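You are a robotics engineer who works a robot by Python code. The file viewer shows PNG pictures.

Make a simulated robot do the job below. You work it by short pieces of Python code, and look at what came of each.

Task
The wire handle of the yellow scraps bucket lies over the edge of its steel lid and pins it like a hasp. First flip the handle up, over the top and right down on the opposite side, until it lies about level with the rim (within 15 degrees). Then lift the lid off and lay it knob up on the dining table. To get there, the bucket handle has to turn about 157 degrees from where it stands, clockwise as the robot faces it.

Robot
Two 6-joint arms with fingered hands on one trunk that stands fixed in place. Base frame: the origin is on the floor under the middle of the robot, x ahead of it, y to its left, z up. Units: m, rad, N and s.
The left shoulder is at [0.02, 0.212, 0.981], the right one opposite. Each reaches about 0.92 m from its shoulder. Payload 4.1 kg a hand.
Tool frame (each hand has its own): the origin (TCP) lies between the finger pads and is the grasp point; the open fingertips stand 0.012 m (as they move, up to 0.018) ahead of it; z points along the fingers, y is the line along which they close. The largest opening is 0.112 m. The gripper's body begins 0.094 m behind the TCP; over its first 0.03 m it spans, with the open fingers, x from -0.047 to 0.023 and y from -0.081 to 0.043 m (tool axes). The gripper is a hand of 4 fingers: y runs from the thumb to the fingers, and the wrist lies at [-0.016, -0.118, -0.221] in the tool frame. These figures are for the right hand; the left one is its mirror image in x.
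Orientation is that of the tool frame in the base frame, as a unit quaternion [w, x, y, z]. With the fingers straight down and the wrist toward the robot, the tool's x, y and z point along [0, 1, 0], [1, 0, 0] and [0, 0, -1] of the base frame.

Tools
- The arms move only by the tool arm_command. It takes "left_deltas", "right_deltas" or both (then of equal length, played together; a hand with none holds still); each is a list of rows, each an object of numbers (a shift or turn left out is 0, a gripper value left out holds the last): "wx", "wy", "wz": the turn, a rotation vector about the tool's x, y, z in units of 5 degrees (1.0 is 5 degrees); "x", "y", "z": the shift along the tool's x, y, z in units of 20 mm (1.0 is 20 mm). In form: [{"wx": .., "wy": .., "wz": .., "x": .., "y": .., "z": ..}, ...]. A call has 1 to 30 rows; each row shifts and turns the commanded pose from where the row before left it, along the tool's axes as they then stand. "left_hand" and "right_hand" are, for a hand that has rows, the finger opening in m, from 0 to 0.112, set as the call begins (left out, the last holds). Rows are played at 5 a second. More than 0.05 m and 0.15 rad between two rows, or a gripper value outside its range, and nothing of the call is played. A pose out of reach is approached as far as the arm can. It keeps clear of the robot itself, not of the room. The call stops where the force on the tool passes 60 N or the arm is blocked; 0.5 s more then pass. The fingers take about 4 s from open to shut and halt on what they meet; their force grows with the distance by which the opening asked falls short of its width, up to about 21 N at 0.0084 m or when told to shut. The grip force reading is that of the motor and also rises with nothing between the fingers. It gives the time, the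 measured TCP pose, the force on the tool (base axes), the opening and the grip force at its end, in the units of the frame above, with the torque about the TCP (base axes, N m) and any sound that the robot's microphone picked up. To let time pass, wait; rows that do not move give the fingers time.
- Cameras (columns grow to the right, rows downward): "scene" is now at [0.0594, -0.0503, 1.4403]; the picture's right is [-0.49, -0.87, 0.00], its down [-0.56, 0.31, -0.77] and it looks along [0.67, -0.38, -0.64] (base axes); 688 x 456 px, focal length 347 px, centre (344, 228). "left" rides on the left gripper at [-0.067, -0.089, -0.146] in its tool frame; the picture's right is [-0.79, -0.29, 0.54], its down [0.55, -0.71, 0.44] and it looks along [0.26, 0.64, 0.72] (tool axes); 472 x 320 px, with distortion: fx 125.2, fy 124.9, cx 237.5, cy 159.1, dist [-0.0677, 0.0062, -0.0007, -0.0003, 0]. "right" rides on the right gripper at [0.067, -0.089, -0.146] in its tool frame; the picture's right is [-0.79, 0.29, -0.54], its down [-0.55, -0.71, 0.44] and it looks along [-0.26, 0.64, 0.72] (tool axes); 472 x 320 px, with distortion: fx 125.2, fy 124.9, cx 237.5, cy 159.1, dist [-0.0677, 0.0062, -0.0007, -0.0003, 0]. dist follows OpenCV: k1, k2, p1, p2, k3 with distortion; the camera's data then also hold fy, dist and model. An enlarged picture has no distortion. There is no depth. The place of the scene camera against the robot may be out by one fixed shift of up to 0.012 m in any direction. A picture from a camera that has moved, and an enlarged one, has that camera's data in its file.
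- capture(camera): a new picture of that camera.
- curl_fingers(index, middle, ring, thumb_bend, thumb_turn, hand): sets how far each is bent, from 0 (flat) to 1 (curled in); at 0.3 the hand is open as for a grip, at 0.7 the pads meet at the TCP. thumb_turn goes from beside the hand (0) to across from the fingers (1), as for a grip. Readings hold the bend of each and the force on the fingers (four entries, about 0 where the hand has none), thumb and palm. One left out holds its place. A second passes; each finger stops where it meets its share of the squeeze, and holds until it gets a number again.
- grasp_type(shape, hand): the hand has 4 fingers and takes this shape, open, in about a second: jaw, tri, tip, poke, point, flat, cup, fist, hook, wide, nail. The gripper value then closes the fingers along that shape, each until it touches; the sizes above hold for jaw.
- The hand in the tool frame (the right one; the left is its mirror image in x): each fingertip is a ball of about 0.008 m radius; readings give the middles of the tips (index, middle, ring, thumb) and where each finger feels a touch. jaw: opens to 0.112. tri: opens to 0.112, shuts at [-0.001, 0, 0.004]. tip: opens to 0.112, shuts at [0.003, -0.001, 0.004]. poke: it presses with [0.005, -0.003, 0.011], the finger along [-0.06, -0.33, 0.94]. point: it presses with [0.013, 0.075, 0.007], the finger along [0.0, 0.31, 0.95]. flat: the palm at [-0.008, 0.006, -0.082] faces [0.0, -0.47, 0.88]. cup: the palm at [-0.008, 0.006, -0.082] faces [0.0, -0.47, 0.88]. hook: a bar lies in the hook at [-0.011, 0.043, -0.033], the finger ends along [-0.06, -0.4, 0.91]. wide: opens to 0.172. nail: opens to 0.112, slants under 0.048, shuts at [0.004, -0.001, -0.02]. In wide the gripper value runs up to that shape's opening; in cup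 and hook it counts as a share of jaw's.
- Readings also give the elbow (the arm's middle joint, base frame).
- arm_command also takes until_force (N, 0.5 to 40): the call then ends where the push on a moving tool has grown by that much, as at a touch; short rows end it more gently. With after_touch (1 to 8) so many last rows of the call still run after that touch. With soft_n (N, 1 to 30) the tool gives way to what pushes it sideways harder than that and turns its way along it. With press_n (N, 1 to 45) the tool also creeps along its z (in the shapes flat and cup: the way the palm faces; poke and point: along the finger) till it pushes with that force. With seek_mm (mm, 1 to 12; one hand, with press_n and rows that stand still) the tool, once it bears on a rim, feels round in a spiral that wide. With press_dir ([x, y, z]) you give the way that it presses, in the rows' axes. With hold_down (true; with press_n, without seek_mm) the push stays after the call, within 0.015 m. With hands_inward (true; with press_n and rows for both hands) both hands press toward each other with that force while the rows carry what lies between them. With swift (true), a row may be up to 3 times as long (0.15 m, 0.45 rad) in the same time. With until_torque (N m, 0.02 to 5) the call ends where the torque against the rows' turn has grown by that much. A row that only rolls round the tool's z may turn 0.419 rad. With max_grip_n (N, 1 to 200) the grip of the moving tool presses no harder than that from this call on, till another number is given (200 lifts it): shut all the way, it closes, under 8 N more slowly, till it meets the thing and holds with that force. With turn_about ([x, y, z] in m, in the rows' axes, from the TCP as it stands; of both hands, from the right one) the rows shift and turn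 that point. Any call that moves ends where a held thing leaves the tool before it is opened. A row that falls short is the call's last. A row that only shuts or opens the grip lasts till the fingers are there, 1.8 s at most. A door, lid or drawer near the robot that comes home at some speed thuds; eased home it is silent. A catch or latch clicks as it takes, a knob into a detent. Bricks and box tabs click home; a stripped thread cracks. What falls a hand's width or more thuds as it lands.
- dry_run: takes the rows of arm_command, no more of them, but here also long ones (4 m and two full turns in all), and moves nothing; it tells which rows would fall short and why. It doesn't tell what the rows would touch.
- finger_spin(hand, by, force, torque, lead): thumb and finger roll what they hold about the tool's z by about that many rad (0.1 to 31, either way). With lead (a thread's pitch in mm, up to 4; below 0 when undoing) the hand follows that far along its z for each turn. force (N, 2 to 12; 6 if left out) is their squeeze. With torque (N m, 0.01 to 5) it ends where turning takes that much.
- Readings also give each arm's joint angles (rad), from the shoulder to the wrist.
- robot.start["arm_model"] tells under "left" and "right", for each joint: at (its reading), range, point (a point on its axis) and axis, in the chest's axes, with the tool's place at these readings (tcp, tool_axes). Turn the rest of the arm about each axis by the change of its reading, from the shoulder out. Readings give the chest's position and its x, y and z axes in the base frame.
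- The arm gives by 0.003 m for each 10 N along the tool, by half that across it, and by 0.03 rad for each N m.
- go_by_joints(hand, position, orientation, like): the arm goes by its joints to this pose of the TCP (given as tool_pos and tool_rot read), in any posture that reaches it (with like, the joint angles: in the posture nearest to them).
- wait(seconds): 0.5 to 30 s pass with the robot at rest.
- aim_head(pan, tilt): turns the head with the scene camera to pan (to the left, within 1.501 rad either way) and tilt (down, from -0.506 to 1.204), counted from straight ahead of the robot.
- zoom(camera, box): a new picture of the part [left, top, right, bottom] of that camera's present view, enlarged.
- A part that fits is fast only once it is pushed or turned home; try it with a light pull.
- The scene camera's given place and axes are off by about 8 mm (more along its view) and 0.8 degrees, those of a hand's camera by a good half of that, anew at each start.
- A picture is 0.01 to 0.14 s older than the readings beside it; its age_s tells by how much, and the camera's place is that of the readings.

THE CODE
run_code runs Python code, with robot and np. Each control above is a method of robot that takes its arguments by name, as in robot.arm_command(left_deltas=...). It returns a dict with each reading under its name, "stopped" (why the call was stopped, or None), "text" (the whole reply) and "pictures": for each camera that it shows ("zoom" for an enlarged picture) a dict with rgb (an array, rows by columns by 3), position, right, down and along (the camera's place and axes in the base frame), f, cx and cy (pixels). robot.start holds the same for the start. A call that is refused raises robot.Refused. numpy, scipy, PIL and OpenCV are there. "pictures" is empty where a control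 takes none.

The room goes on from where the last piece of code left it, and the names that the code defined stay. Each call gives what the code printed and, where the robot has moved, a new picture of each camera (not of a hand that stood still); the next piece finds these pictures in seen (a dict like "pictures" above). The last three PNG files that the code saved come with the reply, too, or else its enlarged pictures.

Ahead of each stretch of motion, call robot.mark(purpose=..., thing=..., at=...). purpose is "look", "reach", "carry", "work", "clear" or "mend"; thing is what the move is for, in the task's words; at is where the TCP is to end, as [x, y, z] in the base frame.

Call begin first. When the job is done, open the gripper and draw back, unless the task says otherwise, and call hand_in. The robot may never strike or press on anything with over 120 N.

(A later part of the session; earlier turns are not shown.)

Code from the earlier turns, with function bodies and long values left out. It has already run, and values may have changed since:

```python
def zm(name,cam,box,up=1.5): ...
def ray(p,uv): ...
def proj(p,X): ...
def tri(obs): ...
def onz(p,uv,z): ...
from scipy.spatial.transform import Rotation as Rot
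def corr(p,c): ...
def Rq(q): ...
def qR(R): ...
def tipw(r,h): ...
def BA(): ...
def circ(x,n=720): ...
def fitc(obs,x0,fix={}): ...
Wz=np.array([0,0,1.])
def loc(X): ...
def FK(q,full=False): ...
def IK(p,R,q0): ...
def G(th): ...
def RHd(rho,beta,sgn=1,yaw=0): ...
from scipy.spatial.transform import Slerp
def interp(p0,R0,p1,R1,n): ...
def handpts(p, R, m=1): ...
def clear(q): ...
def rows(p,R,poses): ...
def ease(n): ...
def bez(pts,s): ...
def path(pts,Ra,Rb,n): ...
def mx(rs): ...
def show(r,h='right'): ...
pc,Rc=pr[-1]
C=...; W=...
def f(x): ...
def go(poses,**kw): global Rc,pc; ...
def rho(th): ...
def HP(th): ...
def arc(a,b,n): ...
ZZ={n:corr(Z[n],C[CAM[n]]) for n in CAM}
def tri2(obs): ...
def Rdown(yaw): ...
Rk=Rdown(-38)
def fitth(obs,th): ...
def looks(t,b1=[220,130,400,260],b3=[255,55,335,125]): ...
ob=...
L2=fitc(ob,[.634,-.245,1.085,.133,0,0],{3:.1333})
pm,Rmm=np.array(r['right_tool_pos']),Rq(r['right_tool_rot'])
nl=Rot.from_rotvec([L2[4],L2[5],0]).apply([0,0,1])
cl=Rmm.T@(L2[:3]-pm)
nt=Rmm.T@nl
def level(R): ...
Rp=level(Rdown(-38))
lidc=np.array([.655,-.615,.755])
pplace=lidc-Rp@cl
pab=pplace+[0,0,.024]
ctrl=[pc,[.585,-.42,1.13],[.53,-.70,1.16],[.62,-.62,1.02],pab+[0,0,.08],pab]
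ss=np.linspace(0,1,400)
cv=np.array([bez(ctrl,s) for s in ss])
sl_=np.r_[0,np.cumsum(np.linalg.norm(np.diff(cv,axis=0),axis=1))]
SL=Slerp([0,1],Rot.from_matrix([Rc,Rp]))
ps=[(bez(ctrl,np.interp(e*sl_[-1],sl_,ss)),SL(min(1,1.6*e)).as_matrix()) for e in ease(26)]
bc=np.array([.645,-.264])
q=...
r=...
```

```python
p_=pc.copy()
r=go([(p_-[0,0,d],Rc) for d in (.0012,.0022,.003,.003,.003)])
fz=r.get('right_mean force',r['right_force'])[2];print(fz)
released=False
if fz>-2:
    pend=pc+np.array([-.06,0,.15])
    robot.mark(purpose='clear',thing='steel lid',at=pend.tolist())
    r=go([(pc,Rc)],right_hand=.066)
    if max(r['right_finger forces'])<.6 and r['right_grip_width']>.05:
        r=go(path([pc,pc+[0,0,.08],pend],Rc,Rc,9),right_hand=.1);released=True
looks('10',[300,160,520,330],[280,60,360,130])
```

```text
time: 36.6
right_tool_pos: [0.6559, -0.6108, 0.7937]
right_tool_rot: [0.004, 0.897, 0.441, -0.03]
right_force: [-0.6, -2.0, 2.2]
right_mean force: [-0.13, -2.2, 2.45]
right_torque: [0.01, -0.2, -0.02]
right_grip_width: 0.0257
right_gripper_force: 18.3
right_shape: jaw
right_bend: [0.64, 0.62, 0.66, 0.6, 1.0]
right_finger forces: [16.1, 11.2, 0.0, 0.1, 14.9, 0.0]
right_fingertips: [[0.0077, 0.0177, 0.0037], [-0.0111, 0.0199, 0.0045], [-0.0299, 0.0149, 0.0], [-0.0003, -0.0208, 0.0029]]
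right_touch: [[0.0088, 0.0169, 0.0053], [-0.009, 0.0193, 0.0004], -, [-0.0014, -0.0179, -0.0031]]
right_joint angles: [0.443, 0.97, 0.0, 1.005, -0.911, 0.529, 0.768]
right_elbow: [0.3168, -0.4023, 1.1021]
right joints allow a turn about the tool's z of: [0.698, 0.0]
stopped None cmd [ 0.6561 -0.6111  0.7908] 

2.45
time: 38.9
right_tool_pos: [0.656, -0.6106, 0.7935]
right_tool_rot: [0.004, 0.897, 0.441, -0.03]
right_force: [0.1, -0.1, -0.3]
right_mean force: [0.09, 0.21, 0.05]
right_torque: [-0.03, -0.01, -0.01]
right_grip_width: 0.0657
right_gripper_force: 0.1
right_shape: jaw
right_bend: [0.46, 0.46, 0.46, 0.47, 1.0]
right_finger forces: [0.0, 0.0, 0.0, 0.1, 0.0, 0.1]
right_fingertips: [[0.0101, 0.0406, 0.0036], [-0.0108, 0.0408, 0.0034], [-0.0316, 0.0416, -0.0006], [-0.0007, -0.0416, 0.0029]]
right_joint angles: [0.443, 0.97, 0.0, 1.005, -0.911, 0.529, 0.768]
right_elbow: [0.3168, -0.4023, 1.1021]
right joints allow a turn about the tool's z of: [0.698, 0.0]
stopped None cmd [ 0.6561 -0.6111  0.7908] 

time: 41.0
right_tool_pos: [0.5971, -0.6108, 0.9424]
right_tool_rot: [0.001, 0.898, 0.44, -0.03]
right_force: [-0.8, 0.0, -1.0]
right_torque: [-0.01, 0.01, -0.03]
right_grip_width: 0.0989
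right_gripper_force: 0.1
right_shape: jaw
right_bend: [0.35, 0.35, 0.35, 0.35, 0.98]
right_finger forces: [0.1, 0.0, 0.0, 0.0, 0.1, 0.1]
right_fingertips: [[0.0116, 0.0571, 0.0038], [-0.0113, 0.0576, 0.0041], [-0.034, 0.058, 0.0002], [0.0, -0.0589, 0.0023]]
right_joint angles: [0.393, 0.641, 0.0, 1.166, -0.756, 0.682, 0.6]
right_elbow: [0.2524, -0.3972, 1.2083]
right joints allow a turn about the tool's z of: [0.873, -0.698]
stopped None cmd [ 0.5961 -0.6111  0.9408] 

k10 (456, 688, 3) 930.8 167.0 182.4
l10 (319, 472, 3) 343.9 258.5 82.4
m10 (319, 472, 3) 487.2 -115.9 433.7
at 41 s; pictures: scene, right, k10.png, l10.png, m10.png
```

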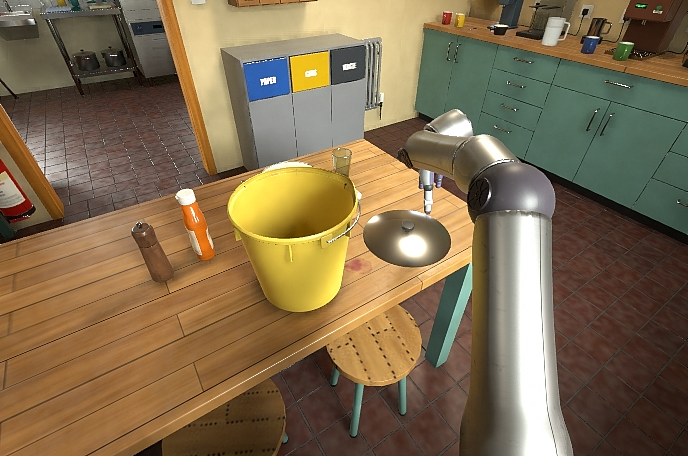

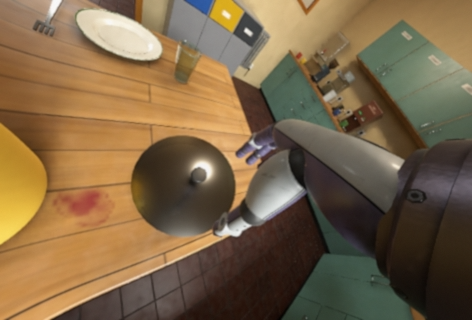

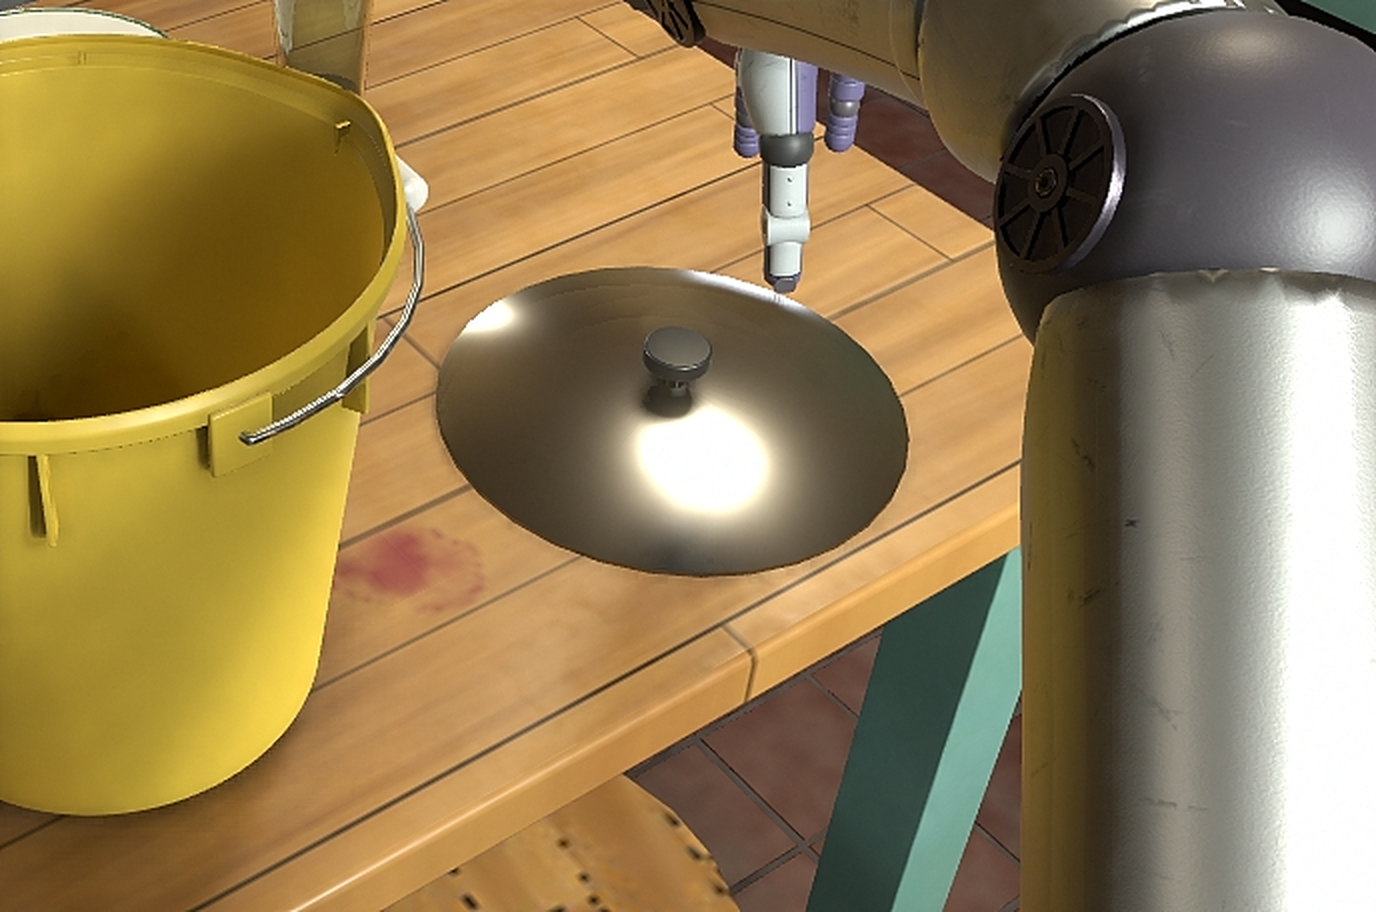

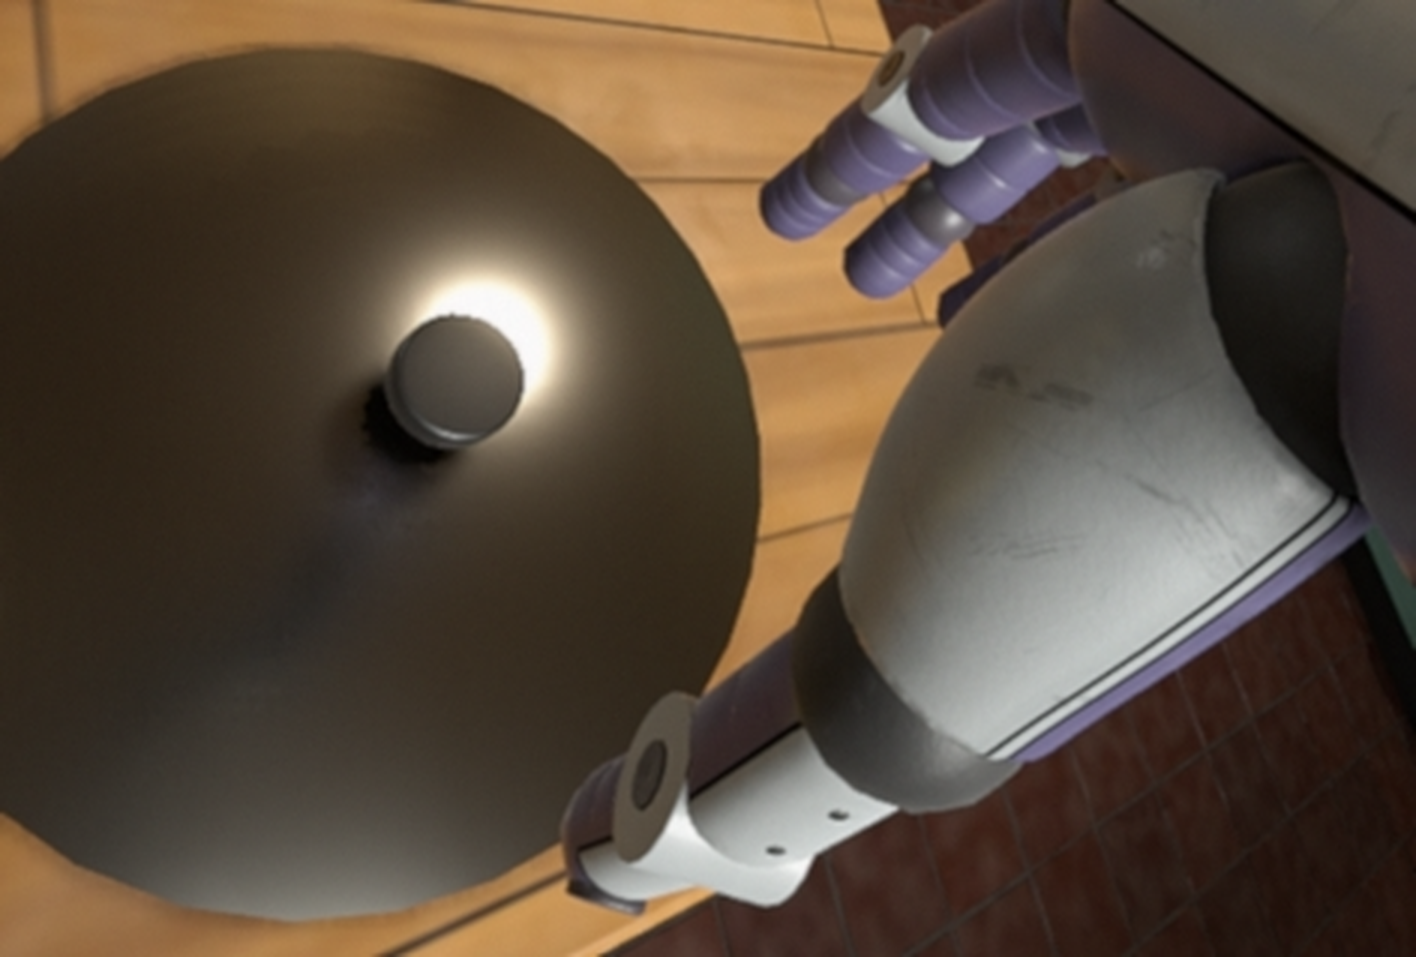

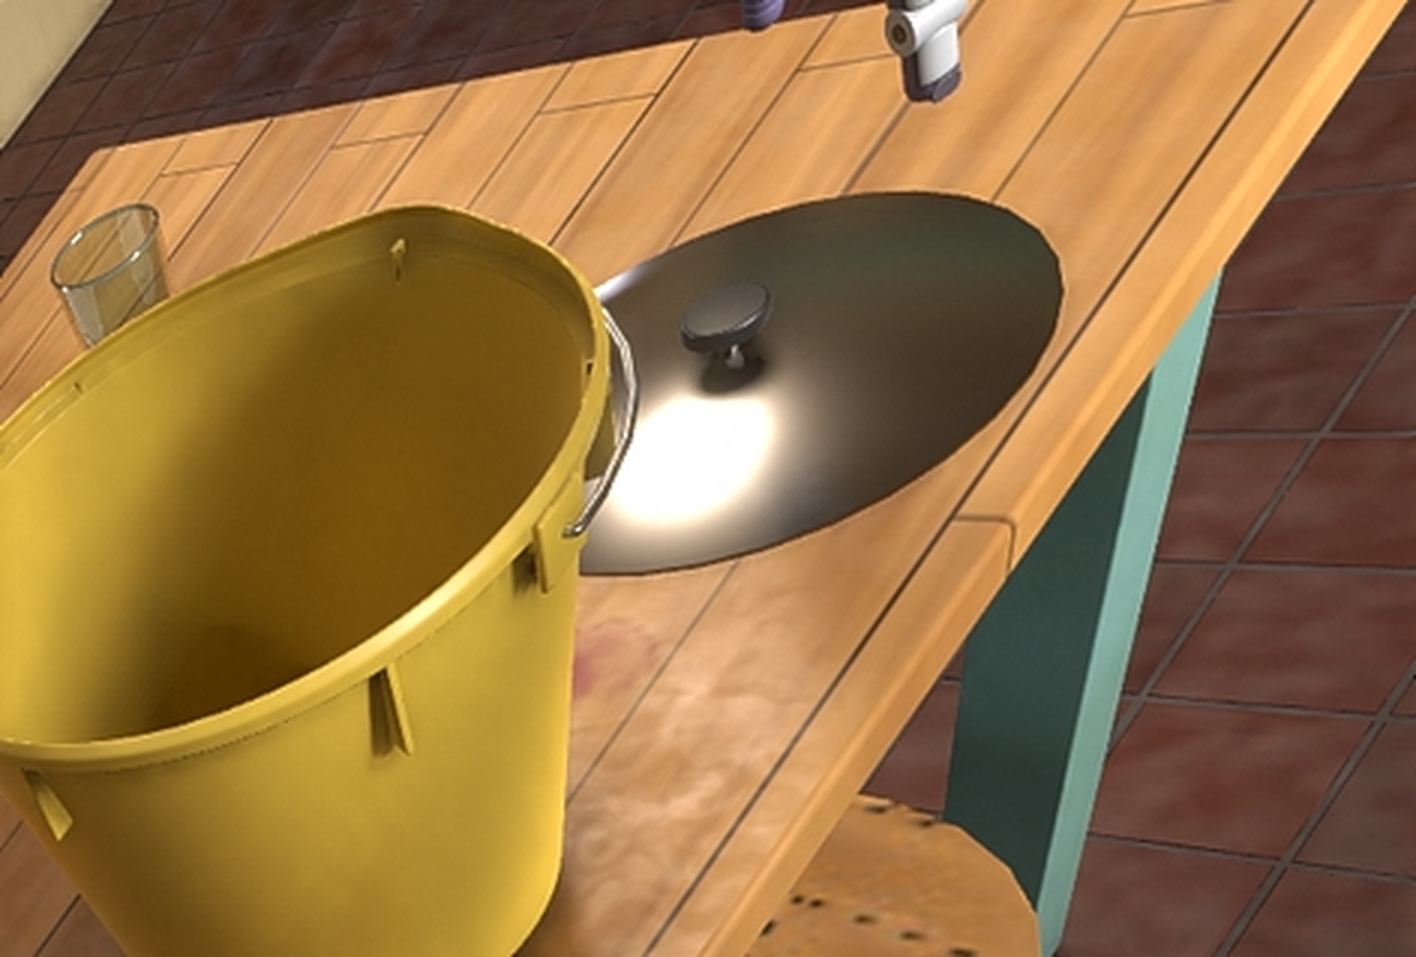

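```python
fitth(dict(k10=[(300,415),(345,387),(385,347),(410,300),(419,255),(413,215)],m10=[(603,490),(625,440),(632,385),(622,340),(607,313)]),180)
print(tri2(dict(k10=(248,438),m10=(574,531))),W['piv'])
```

```text
[181.1254   0.1452   0.143 ] [0.4 0.4 0.3 0.2 0.3 0.9 0.2 0.1 0.6 0.8 0.5 0.2 0. ]
(array([ 0.5036, -0.2736,  1.0021]), [0.2, 0.2]) [ 0.5025 -0.2702  1.0028]
at 41 s; pictures: none, as the robot has not moved
```

Request:
hand_in()

```text
Handed in.
```

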